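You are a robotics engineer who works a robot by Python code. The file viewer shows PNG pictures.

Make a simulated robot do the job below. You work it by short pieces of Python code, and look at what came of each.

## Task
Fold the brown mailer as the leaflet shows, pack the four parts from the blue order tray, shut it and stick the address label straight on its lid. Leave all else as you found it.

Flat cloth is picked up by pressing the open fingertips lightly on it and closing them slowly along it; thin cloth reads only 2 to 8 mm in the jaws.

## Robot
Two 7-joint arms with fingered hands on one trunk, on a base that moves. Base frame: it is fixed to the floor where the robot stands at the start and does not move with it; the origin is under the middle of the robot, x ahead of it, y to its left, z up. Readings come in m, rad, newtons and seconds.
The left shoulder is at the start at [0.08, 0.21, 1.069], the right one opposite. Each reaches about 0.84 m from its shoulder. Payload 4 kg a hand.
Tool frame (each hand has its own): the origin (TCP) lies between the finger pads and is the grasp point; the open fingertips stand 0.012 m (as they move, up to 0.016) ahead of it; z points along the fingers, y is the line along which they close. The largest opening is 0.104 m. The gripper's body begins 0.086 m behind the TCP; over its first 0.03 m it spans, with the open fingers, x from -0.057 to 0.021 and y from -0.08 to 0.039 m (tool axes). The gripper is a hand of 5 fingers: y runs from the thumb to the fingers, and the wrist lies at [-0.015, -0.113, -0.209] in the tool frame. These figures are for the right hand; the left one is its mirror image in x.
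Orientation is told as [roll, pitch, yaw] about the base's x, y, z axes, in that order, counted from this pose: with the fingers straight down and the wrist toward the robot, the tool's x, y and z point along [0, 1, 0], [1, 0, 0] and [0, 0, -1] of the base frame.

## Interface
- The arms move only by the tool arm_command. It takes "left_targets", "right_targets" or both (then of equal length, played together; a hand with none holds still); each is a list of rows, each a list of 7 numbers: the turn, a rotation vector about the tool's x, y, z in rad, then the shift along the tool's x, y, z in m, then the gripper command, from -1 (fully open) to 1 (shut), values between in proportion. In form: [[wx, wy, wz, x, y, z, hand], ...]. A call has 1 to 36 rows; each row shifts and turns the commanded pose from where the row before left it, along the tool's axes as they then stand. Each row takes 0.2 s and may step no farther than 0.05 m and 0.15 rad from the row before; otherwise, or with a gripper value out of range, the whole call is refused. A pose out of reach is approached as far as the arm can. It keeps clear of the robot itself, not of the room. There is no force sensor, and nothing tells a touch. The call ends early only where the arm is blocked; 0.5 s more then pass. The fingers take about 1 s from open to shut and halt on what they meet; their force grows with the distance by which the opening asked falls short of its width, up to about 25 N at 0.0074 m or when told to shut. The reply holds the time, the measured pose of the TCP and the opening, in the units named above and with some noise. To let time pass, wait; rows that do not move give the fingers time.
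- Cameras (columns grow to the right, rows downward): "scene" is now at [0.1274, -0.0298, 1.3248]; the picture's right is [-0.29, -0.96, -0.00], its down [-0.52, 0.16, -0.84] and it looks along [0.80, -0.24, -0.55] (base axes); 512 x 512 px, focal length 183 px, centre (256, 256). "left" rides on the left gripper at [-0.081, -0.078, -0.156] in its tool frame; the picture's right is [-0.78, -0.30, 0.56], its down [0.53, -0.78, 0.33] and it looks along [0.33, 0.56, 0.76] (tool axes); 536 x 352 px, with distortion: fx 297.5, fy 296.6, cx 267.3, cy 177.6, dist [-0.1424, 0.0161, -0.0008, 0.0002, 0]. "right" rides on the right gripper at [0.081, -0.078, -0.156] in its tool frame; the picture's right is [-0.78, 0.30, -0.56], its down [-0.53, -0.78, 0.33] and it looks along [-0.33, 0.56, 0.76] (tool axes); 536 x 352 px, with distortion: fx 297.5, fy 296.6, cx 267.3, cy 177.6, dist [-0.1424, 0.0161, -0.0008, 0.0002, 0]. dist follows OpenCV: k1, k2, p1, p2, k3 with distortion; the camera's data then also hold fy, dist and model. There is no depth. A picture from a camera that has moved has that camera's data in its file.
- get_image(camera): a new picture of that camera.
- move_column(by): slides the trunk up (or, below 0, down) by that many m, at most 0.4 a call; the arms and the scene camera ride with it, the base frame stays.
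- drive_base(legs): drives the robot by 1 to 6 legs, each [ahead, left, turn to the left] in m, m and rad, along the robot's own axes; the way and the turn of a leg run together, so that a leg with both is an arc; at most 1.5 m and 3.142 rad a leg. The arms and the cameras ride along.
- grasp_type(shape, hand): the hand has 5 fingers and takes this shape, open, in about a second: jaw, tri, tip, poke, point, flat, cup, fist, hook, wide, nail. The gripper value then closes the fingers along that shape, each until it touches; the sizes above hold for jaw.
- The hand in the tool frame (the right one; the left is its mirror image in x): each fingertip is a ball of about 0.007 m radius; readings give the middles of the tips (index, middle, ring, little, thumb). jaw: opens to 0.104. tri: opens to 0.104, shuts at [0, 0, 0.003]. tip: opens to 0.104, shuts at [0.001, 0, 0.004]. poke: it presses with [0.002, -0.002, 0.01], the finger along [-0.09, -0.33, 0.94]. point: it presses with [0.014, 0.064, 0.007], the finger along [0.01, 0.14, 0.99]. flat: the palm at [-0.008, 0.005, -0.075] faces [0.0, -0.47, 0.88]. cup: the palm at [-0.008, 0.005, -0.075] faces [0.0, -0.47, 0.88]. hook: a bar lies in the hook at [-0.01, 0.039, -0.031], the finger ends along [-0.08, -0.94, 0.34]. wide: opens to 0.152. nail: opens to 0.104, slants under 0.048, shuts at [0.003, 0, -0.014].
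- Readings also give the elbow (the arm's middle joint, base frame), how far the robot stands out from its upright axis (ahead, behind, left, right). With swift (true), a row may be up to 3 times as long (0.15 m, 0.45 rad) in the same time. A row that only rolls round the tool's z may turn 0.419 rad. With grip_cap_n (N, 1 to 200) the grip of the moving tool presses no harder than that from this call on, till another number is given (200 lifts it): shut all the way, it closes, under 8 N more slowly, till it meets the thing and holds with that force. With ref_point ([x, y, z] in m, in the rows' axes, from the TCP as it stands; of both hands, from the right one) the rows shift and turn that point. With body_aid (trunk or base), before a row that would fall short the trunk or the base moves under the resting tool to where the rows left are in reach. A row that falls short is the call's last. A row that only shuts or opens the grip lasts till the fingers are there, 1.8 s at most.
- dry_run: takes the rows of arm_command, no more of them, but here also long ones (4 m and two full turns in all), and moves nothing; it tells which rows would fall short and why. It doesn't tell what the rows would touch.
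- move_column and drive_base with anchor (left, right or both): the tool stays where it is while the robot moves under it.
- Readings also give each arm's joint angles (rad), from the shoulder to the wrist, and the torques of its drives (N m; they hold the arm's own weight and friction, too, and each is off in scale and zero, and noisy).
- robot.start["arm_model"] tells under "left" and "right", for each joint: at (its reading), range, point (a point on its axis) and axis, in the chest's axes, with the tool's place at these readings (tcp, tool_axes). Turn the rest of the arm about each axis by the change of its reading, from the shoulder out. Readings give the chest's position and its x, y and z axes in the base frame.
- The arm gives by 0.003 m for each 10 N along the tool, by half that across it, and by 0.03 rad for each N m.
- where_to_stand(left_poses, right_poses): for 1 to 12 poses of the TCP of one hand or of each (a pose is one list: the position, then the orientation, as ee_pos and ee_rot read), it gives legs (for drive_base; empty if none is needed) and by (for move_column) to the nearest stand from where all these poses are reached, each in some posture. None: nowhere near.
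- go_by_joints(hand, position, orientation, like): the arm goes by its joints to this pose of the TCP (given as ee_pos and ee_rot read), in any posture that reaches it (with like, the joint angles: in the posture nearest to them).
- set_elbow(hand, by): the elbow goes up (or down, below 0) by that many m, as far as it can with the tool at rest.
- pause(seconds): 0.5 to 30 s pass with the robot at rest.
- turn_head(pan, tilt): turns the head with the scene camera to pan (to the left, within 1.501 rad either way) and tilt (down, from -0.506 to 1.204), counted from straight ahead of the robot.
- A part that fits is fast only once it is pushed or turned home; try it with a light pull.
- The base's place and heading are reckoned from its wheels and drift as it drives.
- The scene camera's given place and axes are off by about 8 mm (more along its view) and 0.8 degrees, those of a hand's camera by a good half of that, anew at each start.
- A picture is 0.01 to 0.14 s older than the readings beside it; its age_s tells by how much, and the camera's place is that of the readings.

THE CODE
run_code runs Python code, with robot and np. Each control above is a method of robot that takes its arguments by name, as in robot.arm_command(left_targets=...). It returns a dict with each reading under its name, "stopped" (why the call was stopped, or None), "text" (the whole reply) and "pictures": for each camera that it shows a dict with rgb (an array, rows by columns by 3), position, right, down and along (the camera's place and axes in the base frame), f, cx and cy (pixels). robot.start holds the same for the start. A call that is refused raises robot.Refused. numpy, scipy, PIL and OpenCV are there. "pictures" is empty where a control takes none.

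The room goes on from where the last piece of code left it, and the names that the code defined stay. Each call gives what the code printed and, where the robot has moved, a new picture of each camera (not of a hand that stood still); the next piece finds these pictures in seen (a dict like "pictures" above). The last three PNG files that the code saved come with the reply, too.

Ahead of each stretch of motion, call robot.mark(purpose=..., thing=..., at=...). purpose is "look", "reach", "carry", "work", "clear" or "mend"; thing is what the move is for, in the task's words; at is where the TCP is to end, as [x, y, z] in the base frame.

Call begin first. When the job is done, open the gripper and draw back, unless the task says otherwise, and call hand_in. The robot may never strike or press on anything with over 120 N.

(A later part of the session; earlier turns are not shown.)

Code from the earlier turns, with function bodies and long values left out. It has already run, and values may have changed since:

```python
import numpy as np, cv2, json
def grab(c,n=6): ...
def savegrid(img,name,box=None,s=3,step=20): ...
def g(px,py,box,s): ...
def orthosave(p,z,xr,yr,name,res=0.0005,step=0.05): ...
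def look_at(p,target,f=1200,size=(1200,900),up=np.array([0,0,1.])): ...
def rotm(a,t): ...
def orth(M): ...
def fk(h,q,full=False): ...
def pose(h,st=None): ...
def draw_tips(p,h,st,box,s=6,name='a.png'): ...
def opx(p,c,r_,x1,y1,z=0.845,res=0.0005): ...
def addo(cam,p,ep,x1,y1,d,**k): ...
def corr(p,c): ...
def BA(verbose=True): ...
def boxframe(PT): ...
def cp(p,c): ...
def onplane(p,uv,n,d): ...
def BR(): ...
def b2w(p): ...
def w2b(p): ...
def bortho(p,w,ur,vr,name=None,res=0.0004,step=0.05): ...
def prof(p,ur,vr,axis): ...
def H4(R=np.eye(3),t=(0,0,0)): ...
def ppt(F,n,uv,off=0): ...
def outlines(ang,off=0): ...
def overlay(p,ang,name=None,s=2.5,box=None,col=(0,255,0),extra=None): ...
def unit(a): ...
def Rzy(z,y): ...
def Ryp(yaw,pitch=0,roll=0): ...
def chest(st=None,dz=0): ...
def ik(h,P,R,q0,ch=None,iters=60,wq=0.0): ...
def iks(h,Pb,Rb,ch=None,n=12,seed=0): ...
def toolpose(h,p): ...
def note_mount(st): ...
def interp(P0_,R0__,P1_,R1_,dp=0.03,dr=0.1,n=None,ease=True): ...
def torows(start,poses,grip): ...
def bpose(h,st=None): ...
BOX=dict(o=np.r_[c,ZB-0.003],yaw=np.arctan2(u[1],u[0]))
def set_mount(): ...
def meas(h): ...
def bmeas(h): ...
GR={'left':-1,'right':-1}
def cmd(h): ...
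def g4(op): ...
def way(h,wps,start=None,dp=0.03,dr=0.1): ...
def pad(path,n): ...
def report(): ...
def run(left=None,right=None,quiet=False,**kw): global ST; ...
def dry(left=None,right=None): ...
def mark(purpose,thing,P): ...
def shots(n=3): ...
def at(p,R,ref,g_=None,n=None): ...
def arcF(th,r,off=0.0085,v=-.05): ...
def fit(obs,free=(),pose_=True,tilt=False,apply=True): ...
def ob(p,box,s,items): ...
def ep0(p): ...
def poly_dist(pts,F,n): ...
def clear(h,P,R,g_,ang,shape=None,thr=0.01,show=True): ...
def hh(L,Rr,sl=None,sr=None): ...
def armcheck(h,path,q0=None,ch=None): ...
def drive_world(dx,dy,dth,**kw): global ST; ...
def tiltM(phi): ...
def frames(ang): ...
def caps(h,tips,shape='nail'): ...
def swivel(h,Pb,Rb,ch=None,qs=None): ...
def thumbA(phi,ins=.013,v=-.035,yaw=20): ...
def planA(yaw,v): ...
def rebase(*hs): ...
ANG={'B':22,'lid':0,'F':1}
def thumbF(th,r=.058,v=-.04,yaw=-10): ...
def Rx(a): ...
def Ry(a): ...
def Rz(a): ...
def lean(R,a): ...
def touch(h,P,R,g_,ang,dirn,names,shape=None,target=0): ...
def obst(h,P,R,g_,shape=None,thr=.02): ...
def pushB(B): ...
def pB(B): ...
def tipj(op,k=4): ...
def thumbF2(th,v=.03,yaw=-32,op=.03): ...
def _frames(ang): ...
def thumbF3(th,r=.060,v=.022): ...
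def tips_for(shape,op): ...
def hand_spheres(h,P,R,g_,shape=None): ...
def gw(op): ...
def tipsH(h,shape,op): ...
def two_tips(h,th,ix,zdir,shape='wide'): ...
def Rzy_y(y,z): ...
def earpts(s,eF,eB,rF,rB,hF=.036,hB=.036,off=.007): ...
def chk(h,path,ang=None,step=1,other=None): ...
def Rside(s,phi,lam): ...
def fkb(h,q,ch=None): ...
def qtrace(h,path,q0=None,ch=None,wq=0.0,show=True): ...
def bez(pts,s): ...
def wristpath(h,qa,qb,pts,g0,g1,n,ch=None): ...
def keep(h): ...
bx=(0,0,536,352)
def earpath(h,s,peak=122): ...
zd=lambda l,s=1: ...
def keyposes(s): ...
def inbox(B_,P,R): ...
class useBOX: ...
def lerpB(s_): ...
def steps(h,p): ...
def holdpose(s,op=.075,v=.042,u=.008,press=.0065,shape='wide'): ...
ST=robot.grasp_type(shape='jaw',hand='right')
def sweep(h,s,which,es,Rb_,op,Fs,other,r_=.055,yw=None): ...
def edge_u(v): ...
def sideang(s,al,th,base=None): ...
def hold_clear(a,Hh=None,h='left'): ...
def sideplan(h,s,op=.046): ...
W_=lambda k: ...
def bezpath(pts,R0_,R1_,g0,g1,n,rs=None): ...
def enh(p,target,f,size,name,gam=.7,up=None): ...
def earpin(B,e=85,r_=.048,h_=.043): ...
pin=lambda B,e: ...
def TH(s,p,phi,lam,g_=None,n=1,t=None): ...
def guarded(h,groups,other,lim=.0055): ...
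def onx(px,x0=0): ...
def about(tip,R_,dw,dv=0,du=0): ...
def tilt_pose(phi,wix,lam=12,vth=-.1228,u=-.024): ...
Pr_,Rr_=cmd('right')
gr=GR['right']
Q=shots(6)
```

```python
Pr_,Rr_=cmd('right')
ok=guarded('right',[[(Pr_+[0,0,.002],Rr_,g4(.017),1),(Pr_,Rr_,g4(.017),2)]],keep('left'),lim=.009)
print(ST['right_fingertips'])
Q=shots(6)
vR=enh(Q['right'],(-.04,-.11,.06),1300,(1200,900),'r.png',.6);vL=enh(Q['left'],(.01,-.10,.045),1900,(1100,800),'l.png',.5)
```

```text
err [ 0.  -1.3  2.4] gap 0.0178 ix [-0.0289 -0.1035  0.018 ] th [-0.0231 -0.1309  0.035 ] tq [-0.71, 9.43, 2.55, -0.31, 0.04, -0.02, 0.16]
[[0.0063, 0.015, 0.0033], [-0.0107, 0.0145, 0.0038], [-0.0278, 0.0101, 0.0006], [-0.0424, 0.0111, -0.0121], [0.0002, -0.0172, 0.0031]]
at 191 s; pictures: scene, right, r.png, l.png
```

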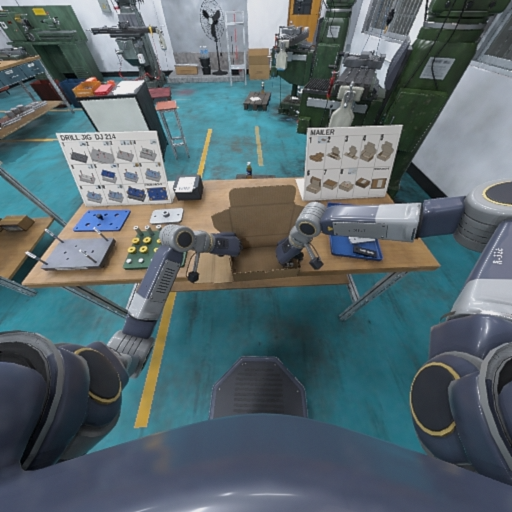

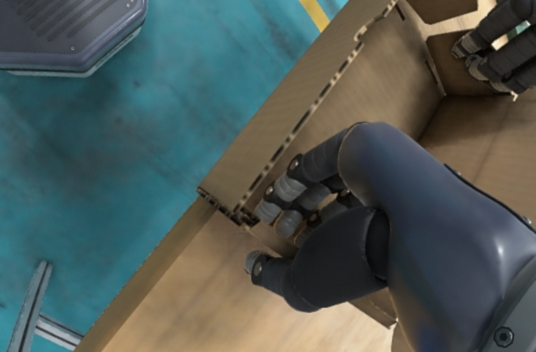

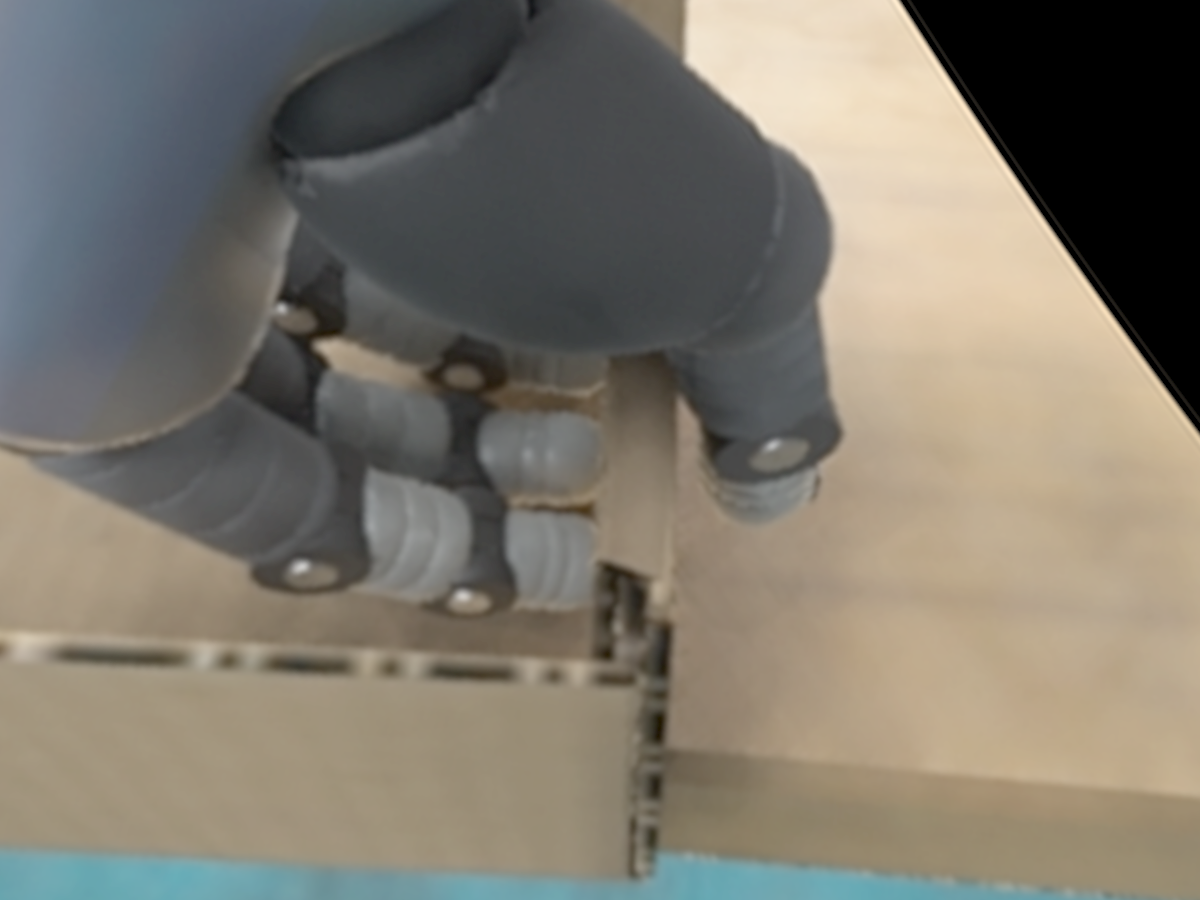

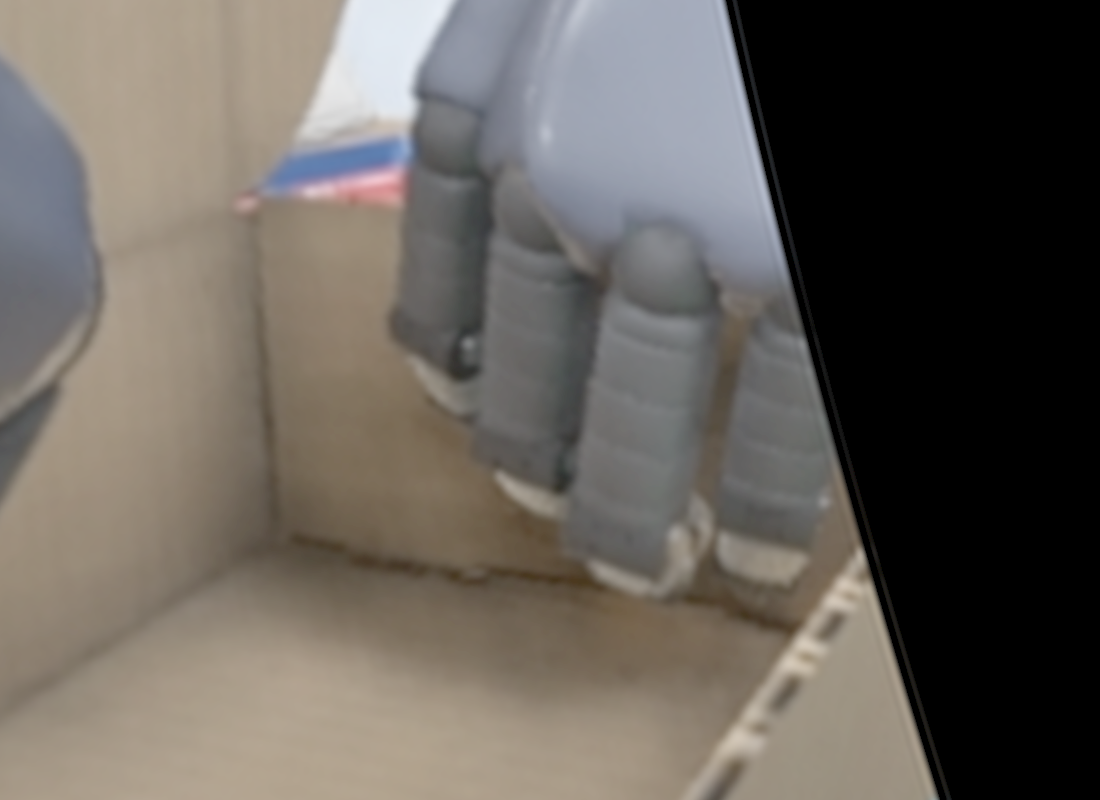

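```python
Pr_,Rr_=cmd('right');gr=GR['right']
ok=guarded('right',[[(Pr_+[0,0,-.005],Rr_,gr,1)],[(Pr_+[0,0,-.009],Rr_,gr,1)]],keep('left'),lim=.011)
print(ST['right_fingertips'])
Q=shots(6)
vR=enh(Q['right'],(-.04,-.11,.06),1300,(1200,900),'r.png',.6);vL=enh(Q['left'],(.01,-.10,.045),1900,(1100,800),'l.png',.5)
```

```text
err [-0.7 -1.8  1.9] gap 0.0183 ix [-0.0296 -0.104   0.0125] th [-0.0231 -0.1324  0.0297] tq [-0.08, 8.48, 2.6, 0.28, 0.34, -0.36, 0.09]
err [-1.2 -1.2  3.6] gap 0.0174 ix [-0.0301 -0.1033  0.0102] th [-0.0236 -0.1317  0.0272] tq [-0.53, 7.86, 1.73, -0.18, -0.04, -0.46, 0.06]
[[0.0063, 0.015, 0.0033], [-0.0108, 0.0146, 0.0041], [-0.0269, 0.0101, 0.0001], [-0.0424, 0.0111, -0.0121], [-0.0004, -0.0181, 0.0036]]
at 192 s; pictures: scene, right, r.png, l.png
```

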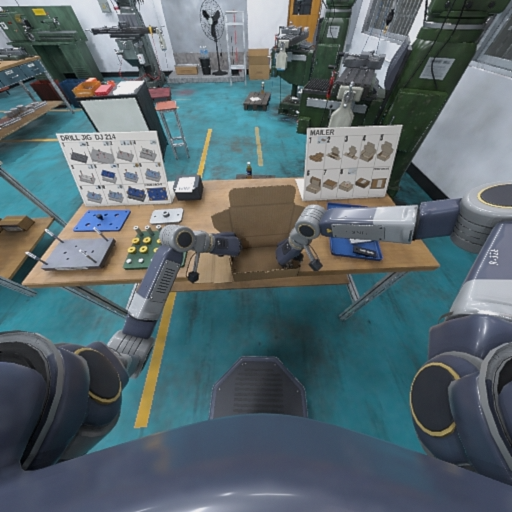

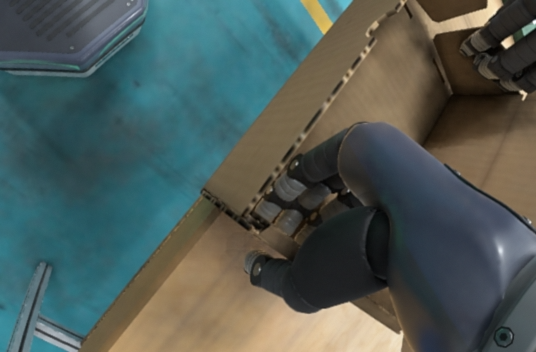

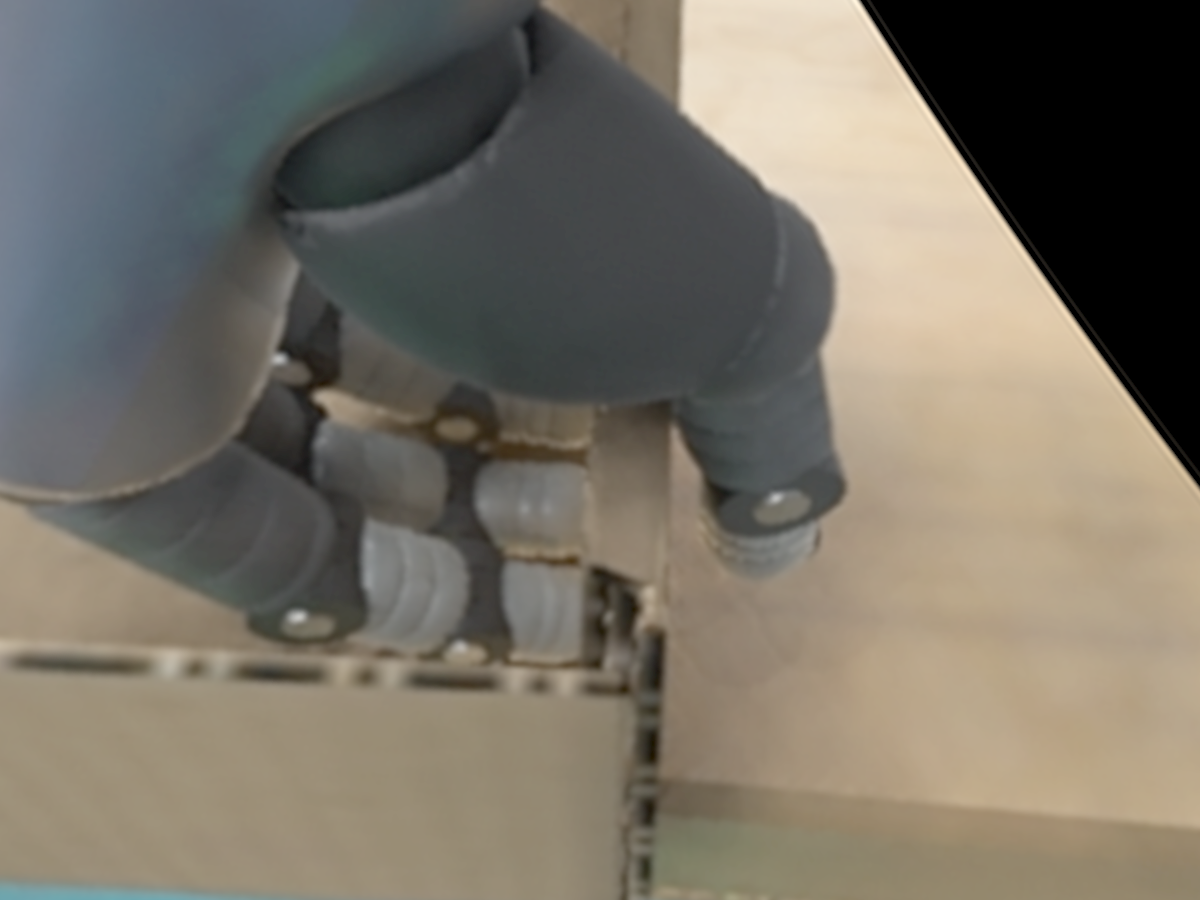

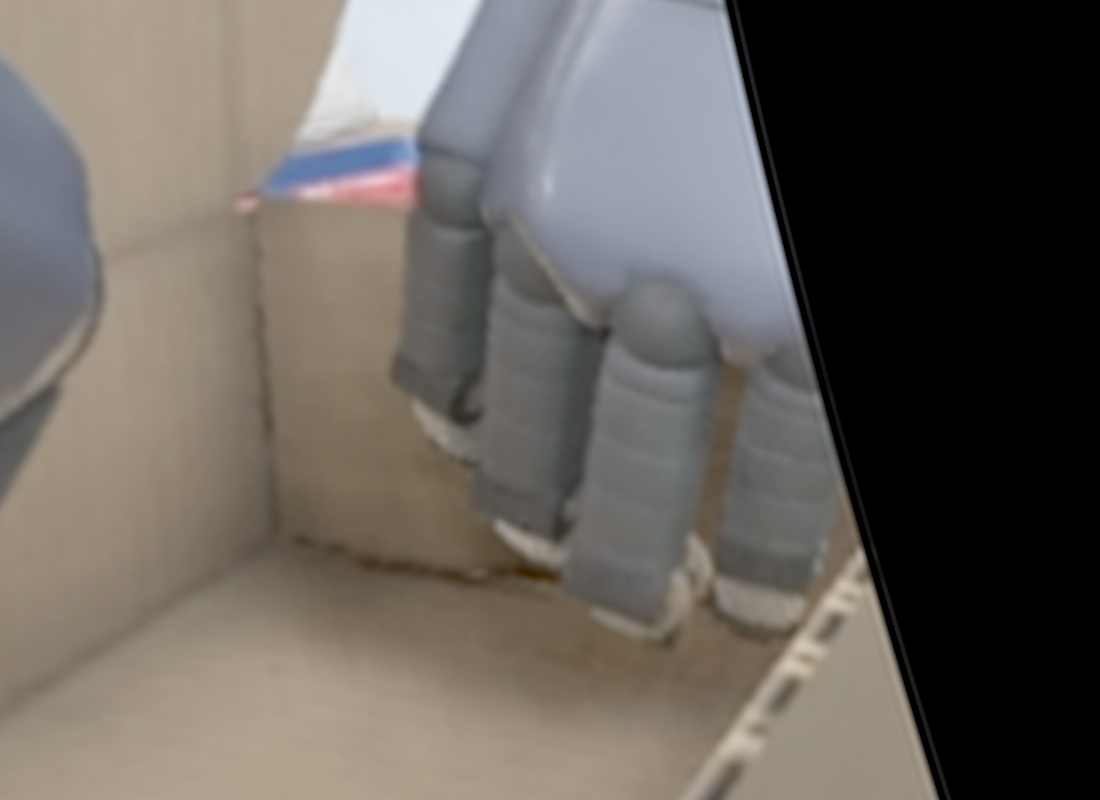

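```python
Pr_,Rr_=cmd('right');Pm,Rm=bmeas('right');C=np.array([-.038,-.113,.077]);ref=Rm.T@(C-Pm);Cc=Pr_+Rr_@ref
def leanC(a,dw): R_=Ry(-a)@Rr_;return (Cc+[0,0,dw]-R_@ref,R_,gr,1)
wp=[leanC(7,-.001),leanC(14,-.004),leanC(21,-.007)]
tl=np.array(ST['right_fingertips'])
for w in wp: print(np.round(w[0]+w[1]@tl[0],4),{k:v for k,v in clear('right',*w[:3],ANG).items() if k in('F','base','B','lid')})
dry(keep('left'),way('right',wp))
ok=guarded('right',[wp[:2],wp[2:]],keep('left'),lim=.012)
print(ST['right_fingertips'])
Q=shots(6)
vR=enh(Q['right'],(-.04,-.11,.06),1300,(1200,900),'r.png',.6);vL=enh(Q['left'],(.01,-.10,.045),1900,(1100,800),'l.png',.5)
```

```text
[-0.0209 -0.1023  0.0069] {'base': (-3, [6, 15, 3])}
[-0.013  -0.1023  0.0063] {'base': (-4, [6, 15, 3])}
[-0.0055 -0.1023  0.0066] {'base': (-3, [6, 15, 3])}
every row is in reach
left 
err [-2.  -0.1  2.2] gap 0.0198 ix [-0.0153 -0.1022  0.0087] th [-0.0128 -0.1257  0.0276] tq [-0.73, 8.02, 1.74, -0.74, -0.25, -0.37, 0.19]
err [-3.6 -0.   4.5] gap 0.0199 ix [-0.0094 -0.1021  0.0114] th [-0.0087 -0.1261  0.0305] tq [-0.45, 7.66, 1.27, -0.51, -0.3, -0.28, 0.26]
[[0.0063, 0.015, 0.0033], [-0.0098, 0.0151, 0.0028], [-0.0275, 0.0105, 0.0003], [-0.0424, 0.0111, -0.0121], [-0.0016, -0.0146, 0.0008]]
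at 194 s; pictures: scene, right, r.png, l.png
```

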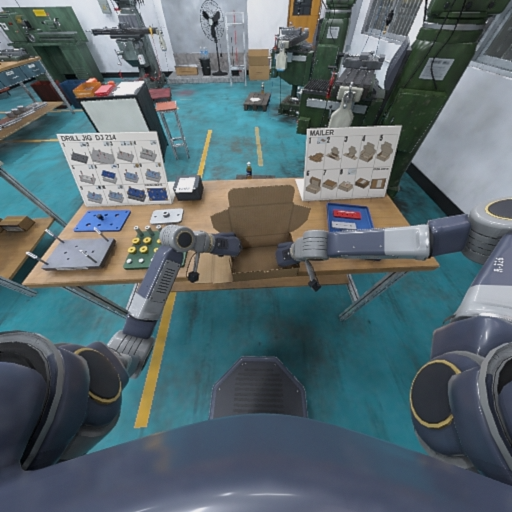

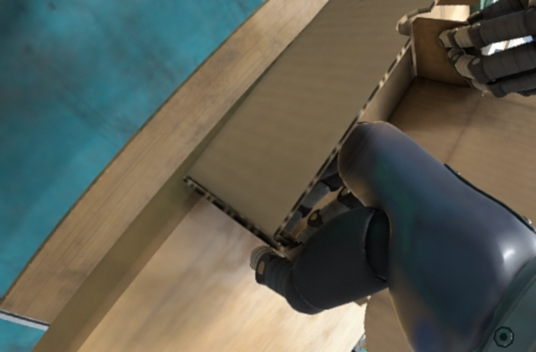

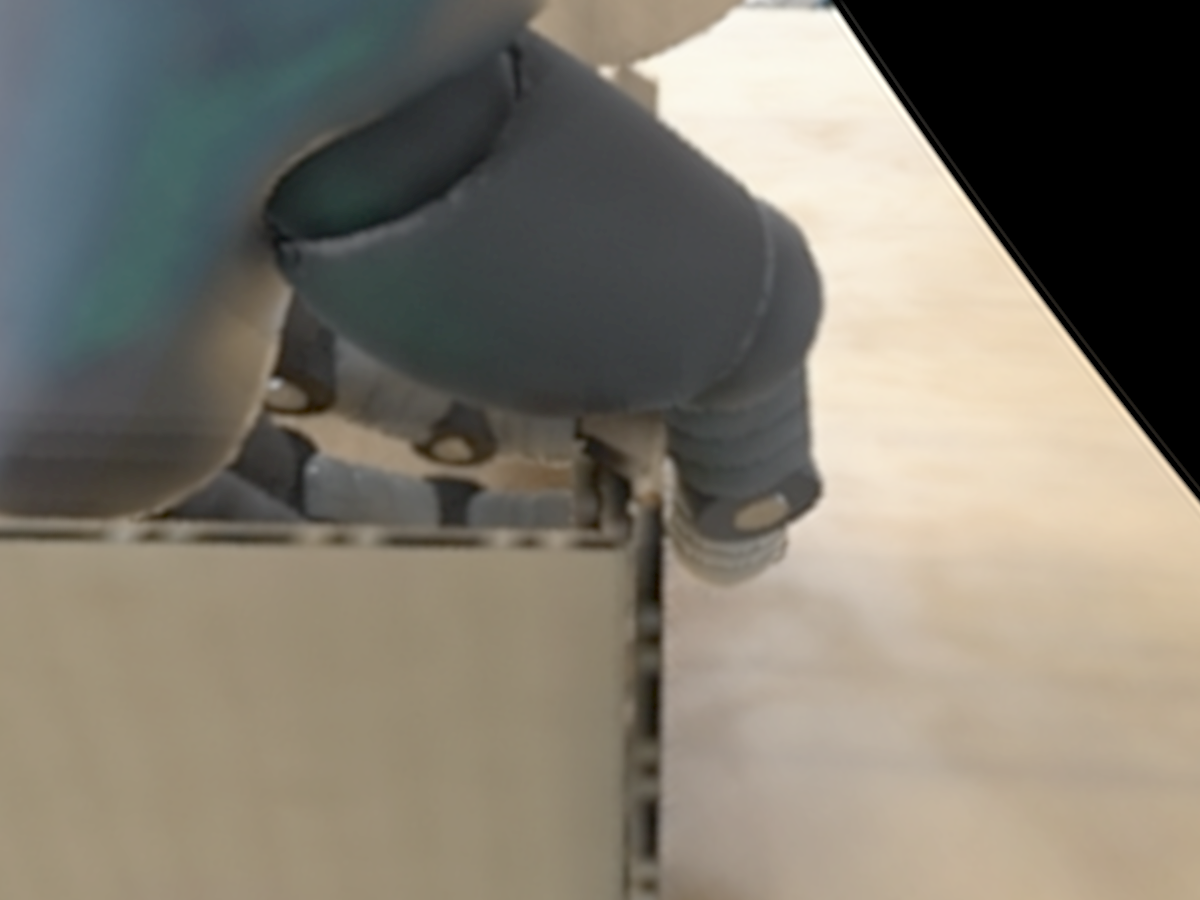

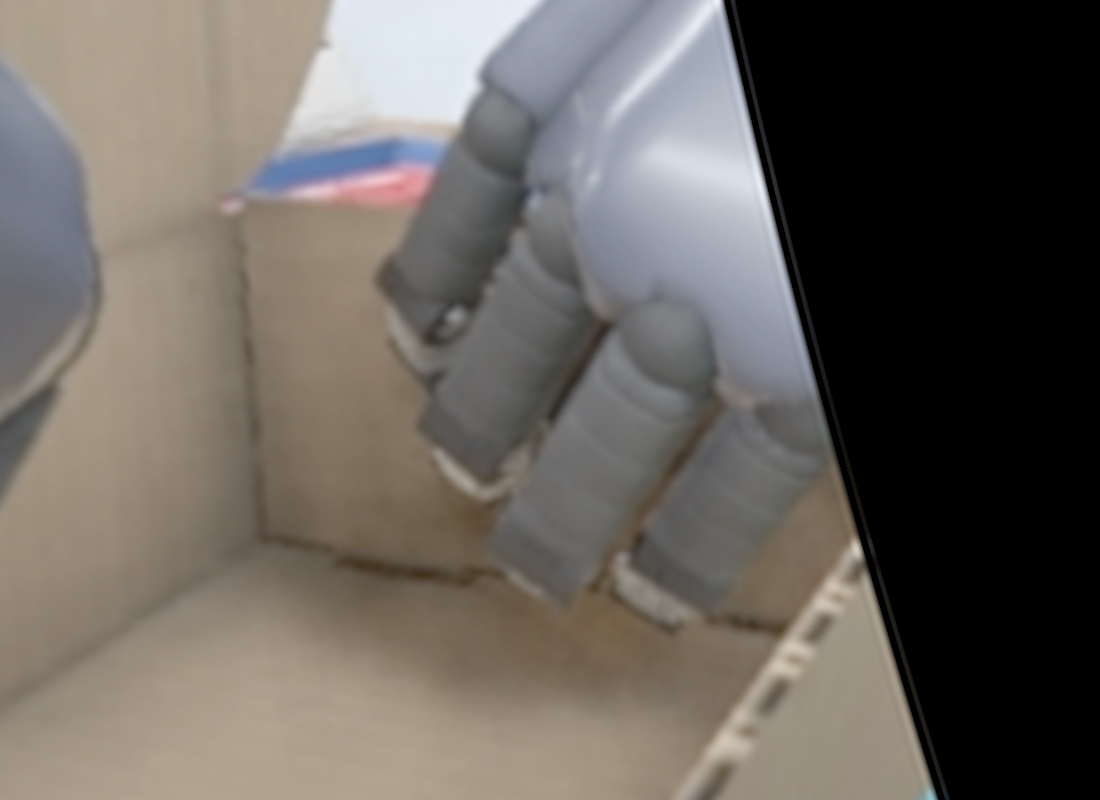

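```python
BOX['o']=BOX['o']+BR()@np.array([.003,-.001,0])
ANG.update(TR=58,IR=122,SR=90)
overlay(vR,ANG,'r.png',1)
Pr_,Rr_=cmd('right');Pm,Rm=bmeas('right');tl=np.array(ST['right_fingertips'])
print(Pm,Pm+Rm@tl[0],Pm+Rm@tl[4])
for a,dw,du in[(0,0,0),(0,-.006,0),(8,-.006,0),(8,-.006,.008),(14,-.006,.012)]:
    C=np.array([-.045,-.113,.075]);ref=Rm.T@(C-Pm);R_=Ry(-a)@Rm;P_=C+[du,0,dw]-R_@ref
    print(a,dw,du,np.round(P_+R_@tl[0],4),{k:v for k,v in clear('right',P_,R_,gr,ANG,thr=.02).items() if k in('F','base','TR','SR')})
```

```text
[-0.01104863 -0.11209744  0.02374273] [-0.01239844 -0.10110292  0.01137833] [-0.01165346 -0.12513184  0.03053234]
0 0 0 [-0.0124 -0.1011  0.0114] {'base': (2, [6, 15, 3]), 'F': (9, [5, 13, -91]), 'SR': (-7, [0, -36, -49]), 'TR': (-8, [0, -34, -56])}
0 -0.006 0 [-0.0124 -0.1011  0.0054] {'base': (-4, [6, 15, 3]), 'F': (6, [4, 6, -96]), 'SR': (-13, [0, -34, -56]), 'TR': (-13, [0, -34, -56])}
8 -0.006 0 [-0.0039 -0.1011  0.0105] {'base': (1, [6, 15, 3]), 'F': (3, [4, 0, -100]), 'SR': (-13, [0, -34, -56]), 'TR': (-14, [0, -31, -63])}
8 -0.006 0.008 [ 0.0041 -0.1011  0.0105] {'base': (1, [6, 15, 3]), 'F': (9, [4, 0, -100]), 'SR': (-13, [0, -34, -56]), 'TR': (-14, [0, -31, -63])}
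14 -0.006 0.012 [ 0.014  -0.1011  0.0152] {'base': (5, [6, 15, 3]), 'F': (9, [3, -7, -104]), 'SR': (-13, [0, -34, -56]), 'TR': (-14, [0, -31, -63])}
at 194 s; pictures: r.png
```

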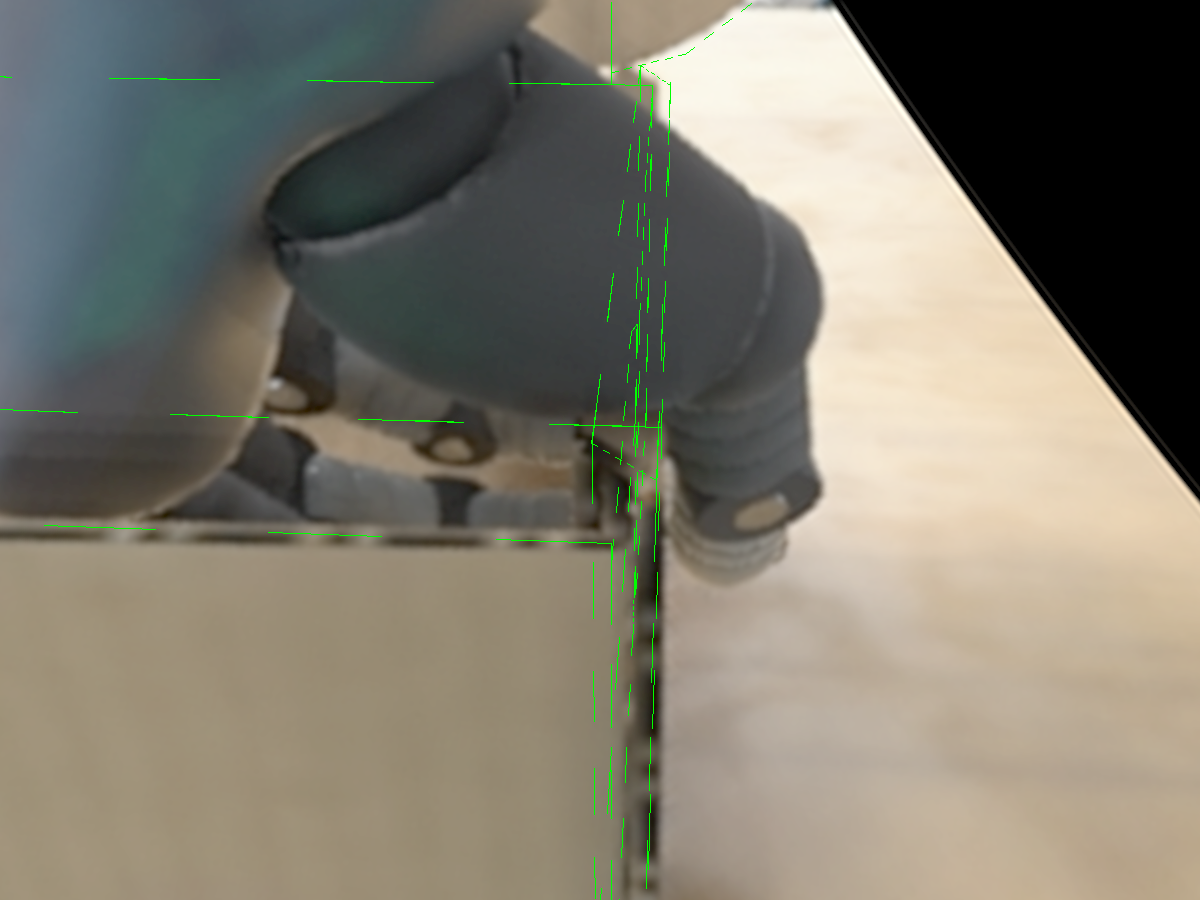

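```python
bias=np.array([-.001,-.001,-.0015])
C=np.array([-.045,-.113,.075]);ref=Rm.T@(C-Pm)
def PC(a,du,dw,n=1): R_=Ry(-a)@Rr_;return (C+[du,0,dw]-R_@ref-bias,R_,gr,n)
print({k:v for k,v in clear('right',*PC(11,.022,-.008)[:3],ANG,thr=.02).items()})
ok=guarded('right',[[PC(0,0,.004),PC(6,.011,.005),PC(11,.022,.004),PC(11,.022,-.004,2)],[PC(11,.022,-.010)],[PC(11,.022,-.015)]],keep('left'),lim=.013)
print(ST['right_fingertips'])
Q=shots(6)
vR=enh(Q['right'],(-.04,-.11,.06),1300,(1200,900),'r.png',.6);vL=enh(Q['left'],(.01,-.10,.045),1900,(1100,800),'l.png',.5)
```

```text
{'base': (3, [6, 15, 3]), 'F': (18, [2, -14, -108]), 'B': (20, [-28, 16, 0]), 'eFR': (-6, [0, -34, -56]), 'eBR': (2, [6, 15, 3]), 'SR': (-13, [0, -34, -56]), 'TR': (-14, [0, -34, -56]), 'IR': (-14, [0, -31, -63]), 'table': (6, [6, 15, 3])}
err [-3.   2.8  1.9] gap 0.0211 ix [ 0.0196 -0.097   0.0174] th [ 0.0174 -0.1224  0.038 ] tq [1.28, 9.07, 2.61, -1.16, -0.69, 0.57, 0.24]
err [-1.8  2.5  6.9] gap 0.0206 ix [ 0.021  -0.0982  0.0169] th [ 0.0194 -0.1206  0.036 ] tq [-0.35, 5.98, -1.36, -1.6, 0.43, 0.71, 0.42]
err [-1.3  4.4 11.6] gap 0.0206 ix [ 0.0222 -0.0973  0.0173] th [ 0.0208 -0.1217  0.0384] tq [-0.35, 2.51, -4.53, -3.35, 1.15, 0.87, 0.52]
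[[0.0061, 0.0152, 0.0042], [-0.0113, 0.0167, 0.0037], [-0.028, 0.013, 0.0012], [-0.0424, 0.0111, -0.0121], [-0.0042, -0.0153, 0.0009]]
at 197 s; pictures: scene, right, left, r.png, l.png
```

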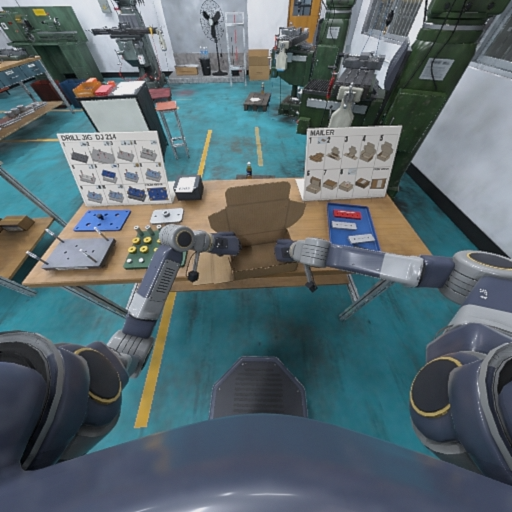

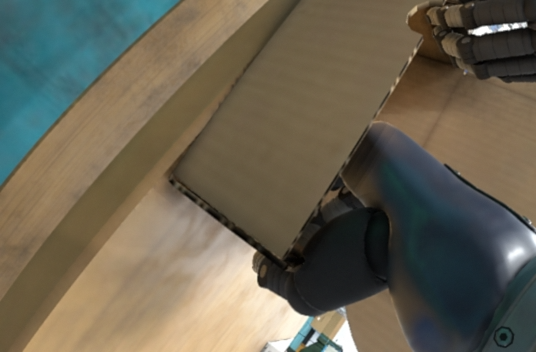

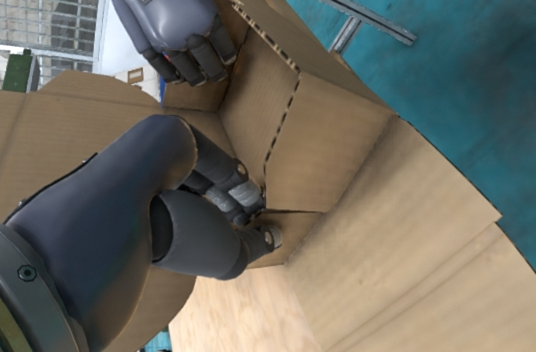

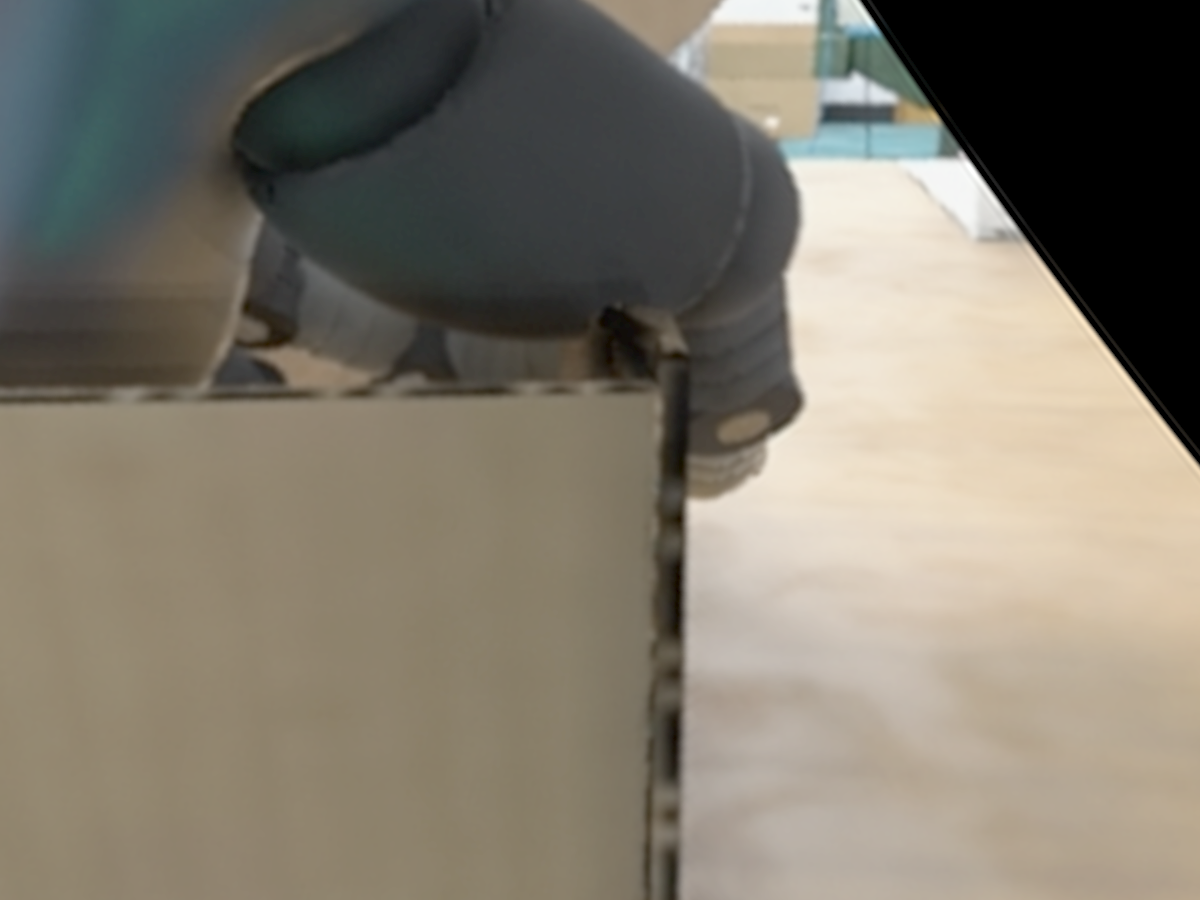

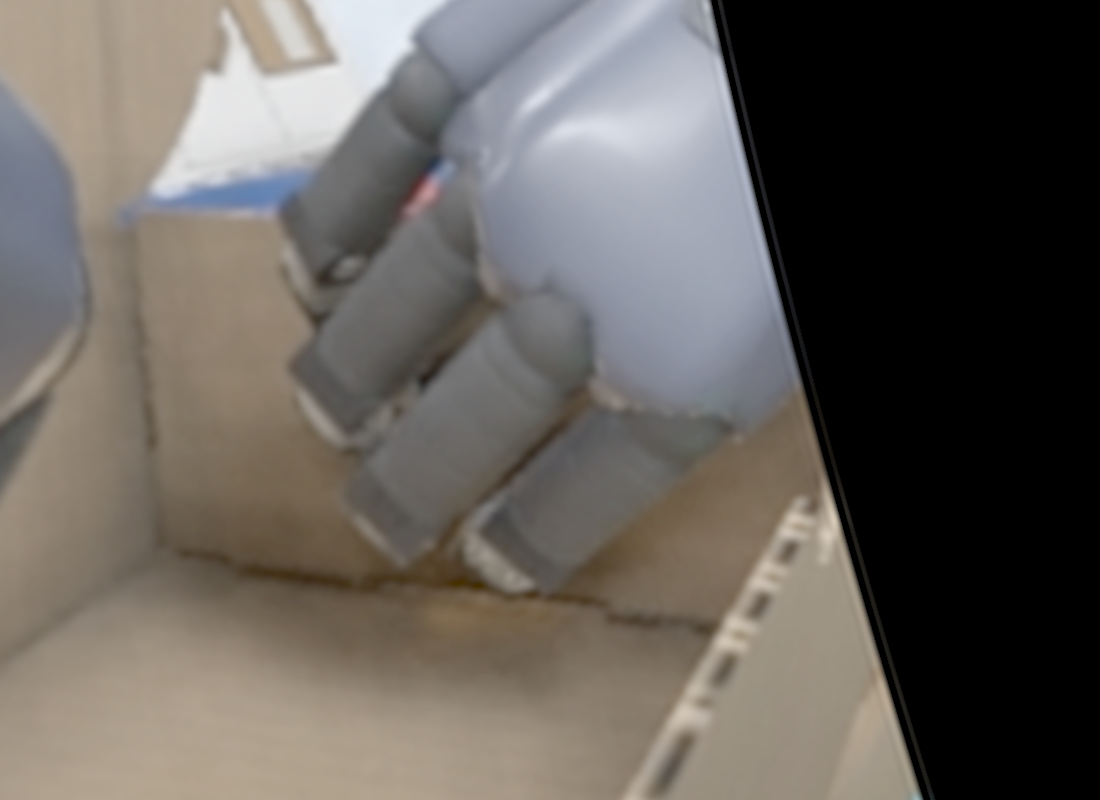

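```python
report()
ANG.update(F=90,eFL=83)
overlay(Q['right'],ANG,'r.png',2);overlay(Q['left'],ANG,'l.png',2);overlay(Q['scene'],ANG,'s.png',5,(170,170,370,310))
```

```text
left tcp [0.0223 0.121  0.0437] err mm [-0.6  3.2  0.5] rot [-0.  -0.4  0.4] gap 0.0004 ix [0.0189 0.1154 0.0372] th [0.0226 0.1279 0.0403]
    q [0.771, 0.513, -0.986, 1.714, 0.885, -1.299, -1.293] tq [-2.05, 4.3, -0.85, 4.61, 1.68, -0.46, 0.28] elb [-0.3   0.36  0.1 ]
right tcp [ 0.0206 -0.1082  0.0301] err mm [-1.3  4.4 11.6] rot [1.8 1.1 1.8] gap 0.0206 ix [ 0.0222 -0.0973  0.0173] th [ 0.0208 -0.1217  0.0384]
    q [0.714, 1.246, -1.883, 1.77, -2.601, 0.899, 2.744] tq [-0.35, 2.51, -4.53, -3.35, 1.15, 0.87, 0.52] elb [-0.26 -0.38  0.28]
at 197 s; pictures: r.png, l.png, s.png
```

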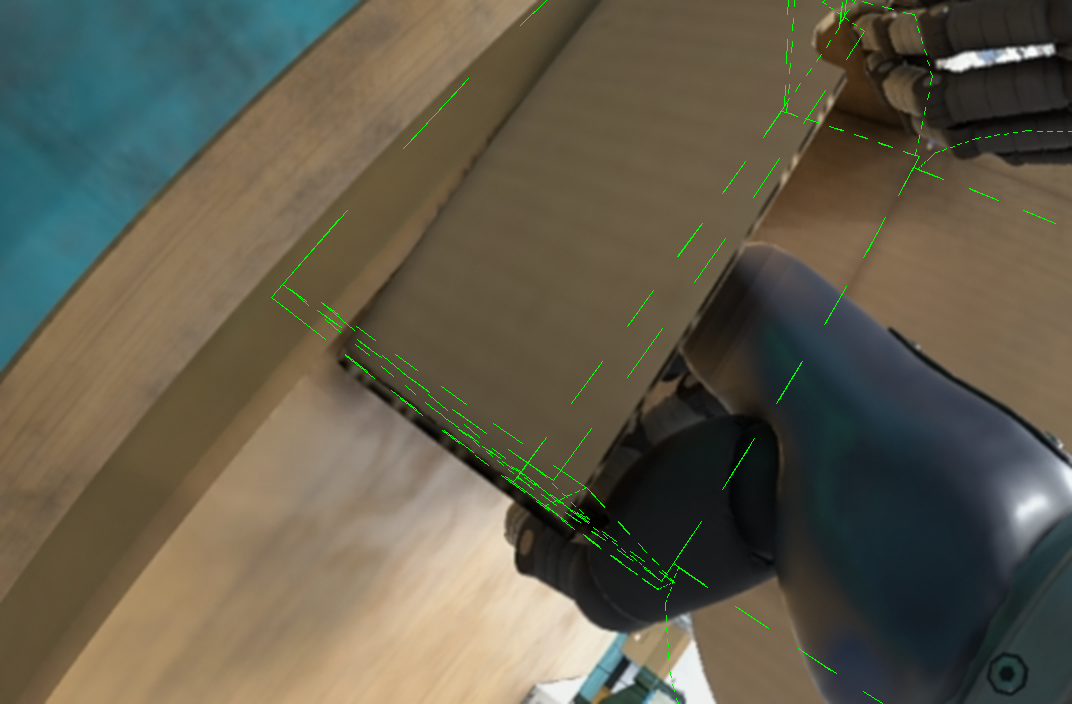

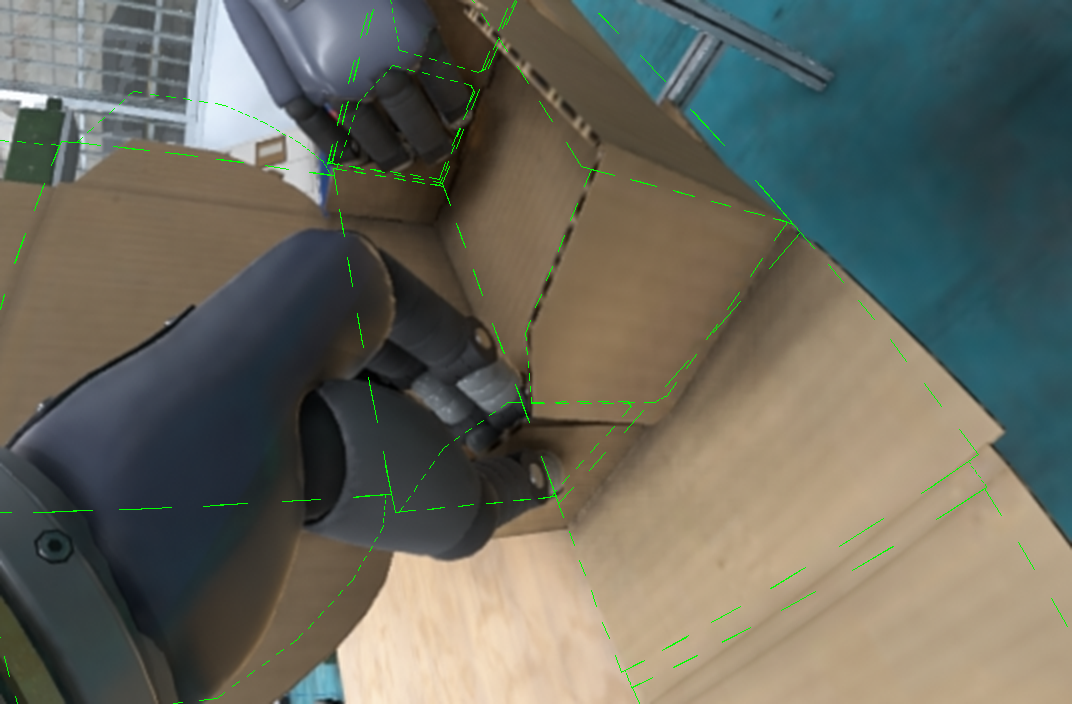

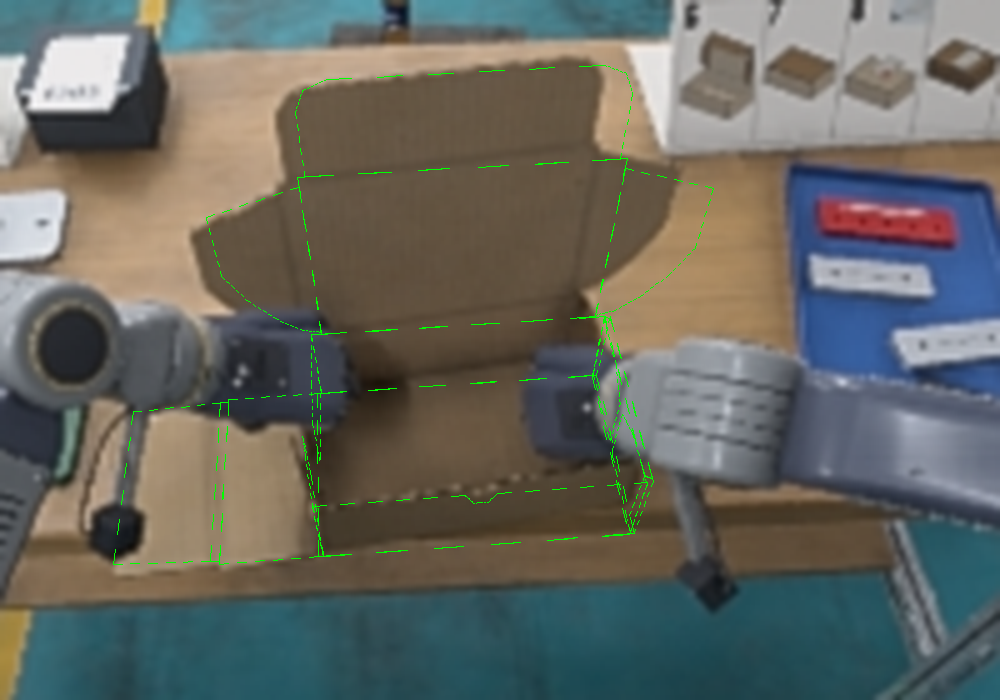

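```python
sb=(170,170,370,310)
obs=ob(Q['right'],bx,2,[((337,362),'SR',(-.0746,-.1154),0),((568,532),'SR',(-.0746,-.187),0),((700,312),'F',((-.146,-.02),(-.146,-.1)),0),((800,160),'F',((-.146,-.02),(-.146,-.1)),0),((470,172),'F',((-.0746,-.02),(-.0746,-.1)),-.001)])
obs+=ob(Q['left'],bx,2,[((1003,432),'SL',(-.0746,.187)),((802,232),'SL',(-.0746,.1154)),((600,145),'F',(-.146,.112),0),((440,222),'base',(.0733,-.1075)),((568,528),'SL',(.0746,.1154)),((125,147),'dR',(.263,-.167),0)])[:5]
obs+=ob(Q['scene'],sb,5,[((440,68),'tuck',((.357,-.05),(.357,.05)),0),((192,237),'dL',(.263,.167),0),((680,167),'dR',(.263,-.167),0),((113,573),'IL',(-.0685,.263))])
fit(obs,('B','F'));print(BOX,ANG);report()
overlay(Q['right'],ANG,'r.png',2);overlay(Q['left'],ANG,'l.png',2)
Pm,Rm=bmeas('right');print(clear('right',Pm,Rm,gr,ANG,thr=.02))
for v_ in(-.04,-.06,-.08,-.1): print(np.round(Rm.T@(ppt(frames(ANG),'F',(-.146,v_))-Pm),3))
for u_ in(-.07,-.055,-.04,-.02): print('apex',np.round(Rm.T@(ppt(frames(ANG),'IR',(u_,-.1935))-Pm),3))
```

```text
shift mm (box) [11.4  6.6 -0. ] dyaw 5.75 tilt [-0. -0.] {'B': np.float64(90.8), 'F': np.float64(85.0)} res [-0.6 -6.2  4.8  0.1  2.  -0.3 -3.4 -2.8 -1.5 -3.7 -1.7 -4.2 -3.2 -1.2
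  3.5 -0.3  2.   0.6 -1.5 -1.2  0.8  0.2 -0.1  1.8]
{'o': array([ 0.63168123, -0.26168457,  0.84990399]), 'yaw': np.float64(0.09635041459206092)} {'B': np.float64(90.76145335422606), 'lid': 0, 'F': np.float64(84.98616749245456), 'dL': 0, 'tuck': 0, 'eFL': 83, 'eBL': 89, 'eFR': 90, 'eBR': 90, 'SR': 90, 'TR': 58, 'IR': 122}
left tcp [0.0223 0.1128 0.0437] err mm [-0.3  3.3  0.5] rot [-0.  -0.4  0.4] gap 0.0004 ix [0.0183 0.1075 0.0372] th [0.0233 0.1196 0.0403]
    q [0.771, 0.513, -0.986, 1.714, 0.885, -1.299, -1.293] tq [-2.05, 4.3, -0.85, 4.61, 1.68, -0.46, 0.28] elb [-0.28  0.38  0.1 ]
right tcp [-0.0024 -0.1152  0.0301] err mm [-0.9  4.5 11.6] rot [1.9 1.  1.8] gap 0.0206 ix [ 0.0003 -0.1045  0.0173] th [-0.0036 -0.1286  0.0384]
    q [0.714, 1.246, -1.883, 1.77, -2.601, 0.899, 2.744] tq [-0.35, 2.51, -4.53, -3.35, 1.15, 0.87, 0.52] elb [-0.3  -0.36  0.28]
{'base': (8, [6, 15, 3]), 'F': (8, [4, 0, -100]), 'eFR': (-5, [0, -34, -56]), 'eBR': (0, [-11, 15, 4]), 'SR': (-8, [0, -34, -56]), 'TR': (-9, [0, -34, -56]), 'IR': (-9, [0, -31, -63]), 'table': (11, [6, 15, 3])}
[ 0.028  0.023 -0.111]
[ 0.029  0.005 -0.101]
[ 0.03  -0.012 -0.09 ]
[ 0.03  -0.029 -0.08 ]
apex [ 0.02  -0.036 -0.071]
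apex [ 0.009 -0.031 -0.063]
apex [-0.003 -0.026 -0.054]
apex [-0.018 -0.02  -0.042]
at 197 s; pictures: r.png, l.png
```

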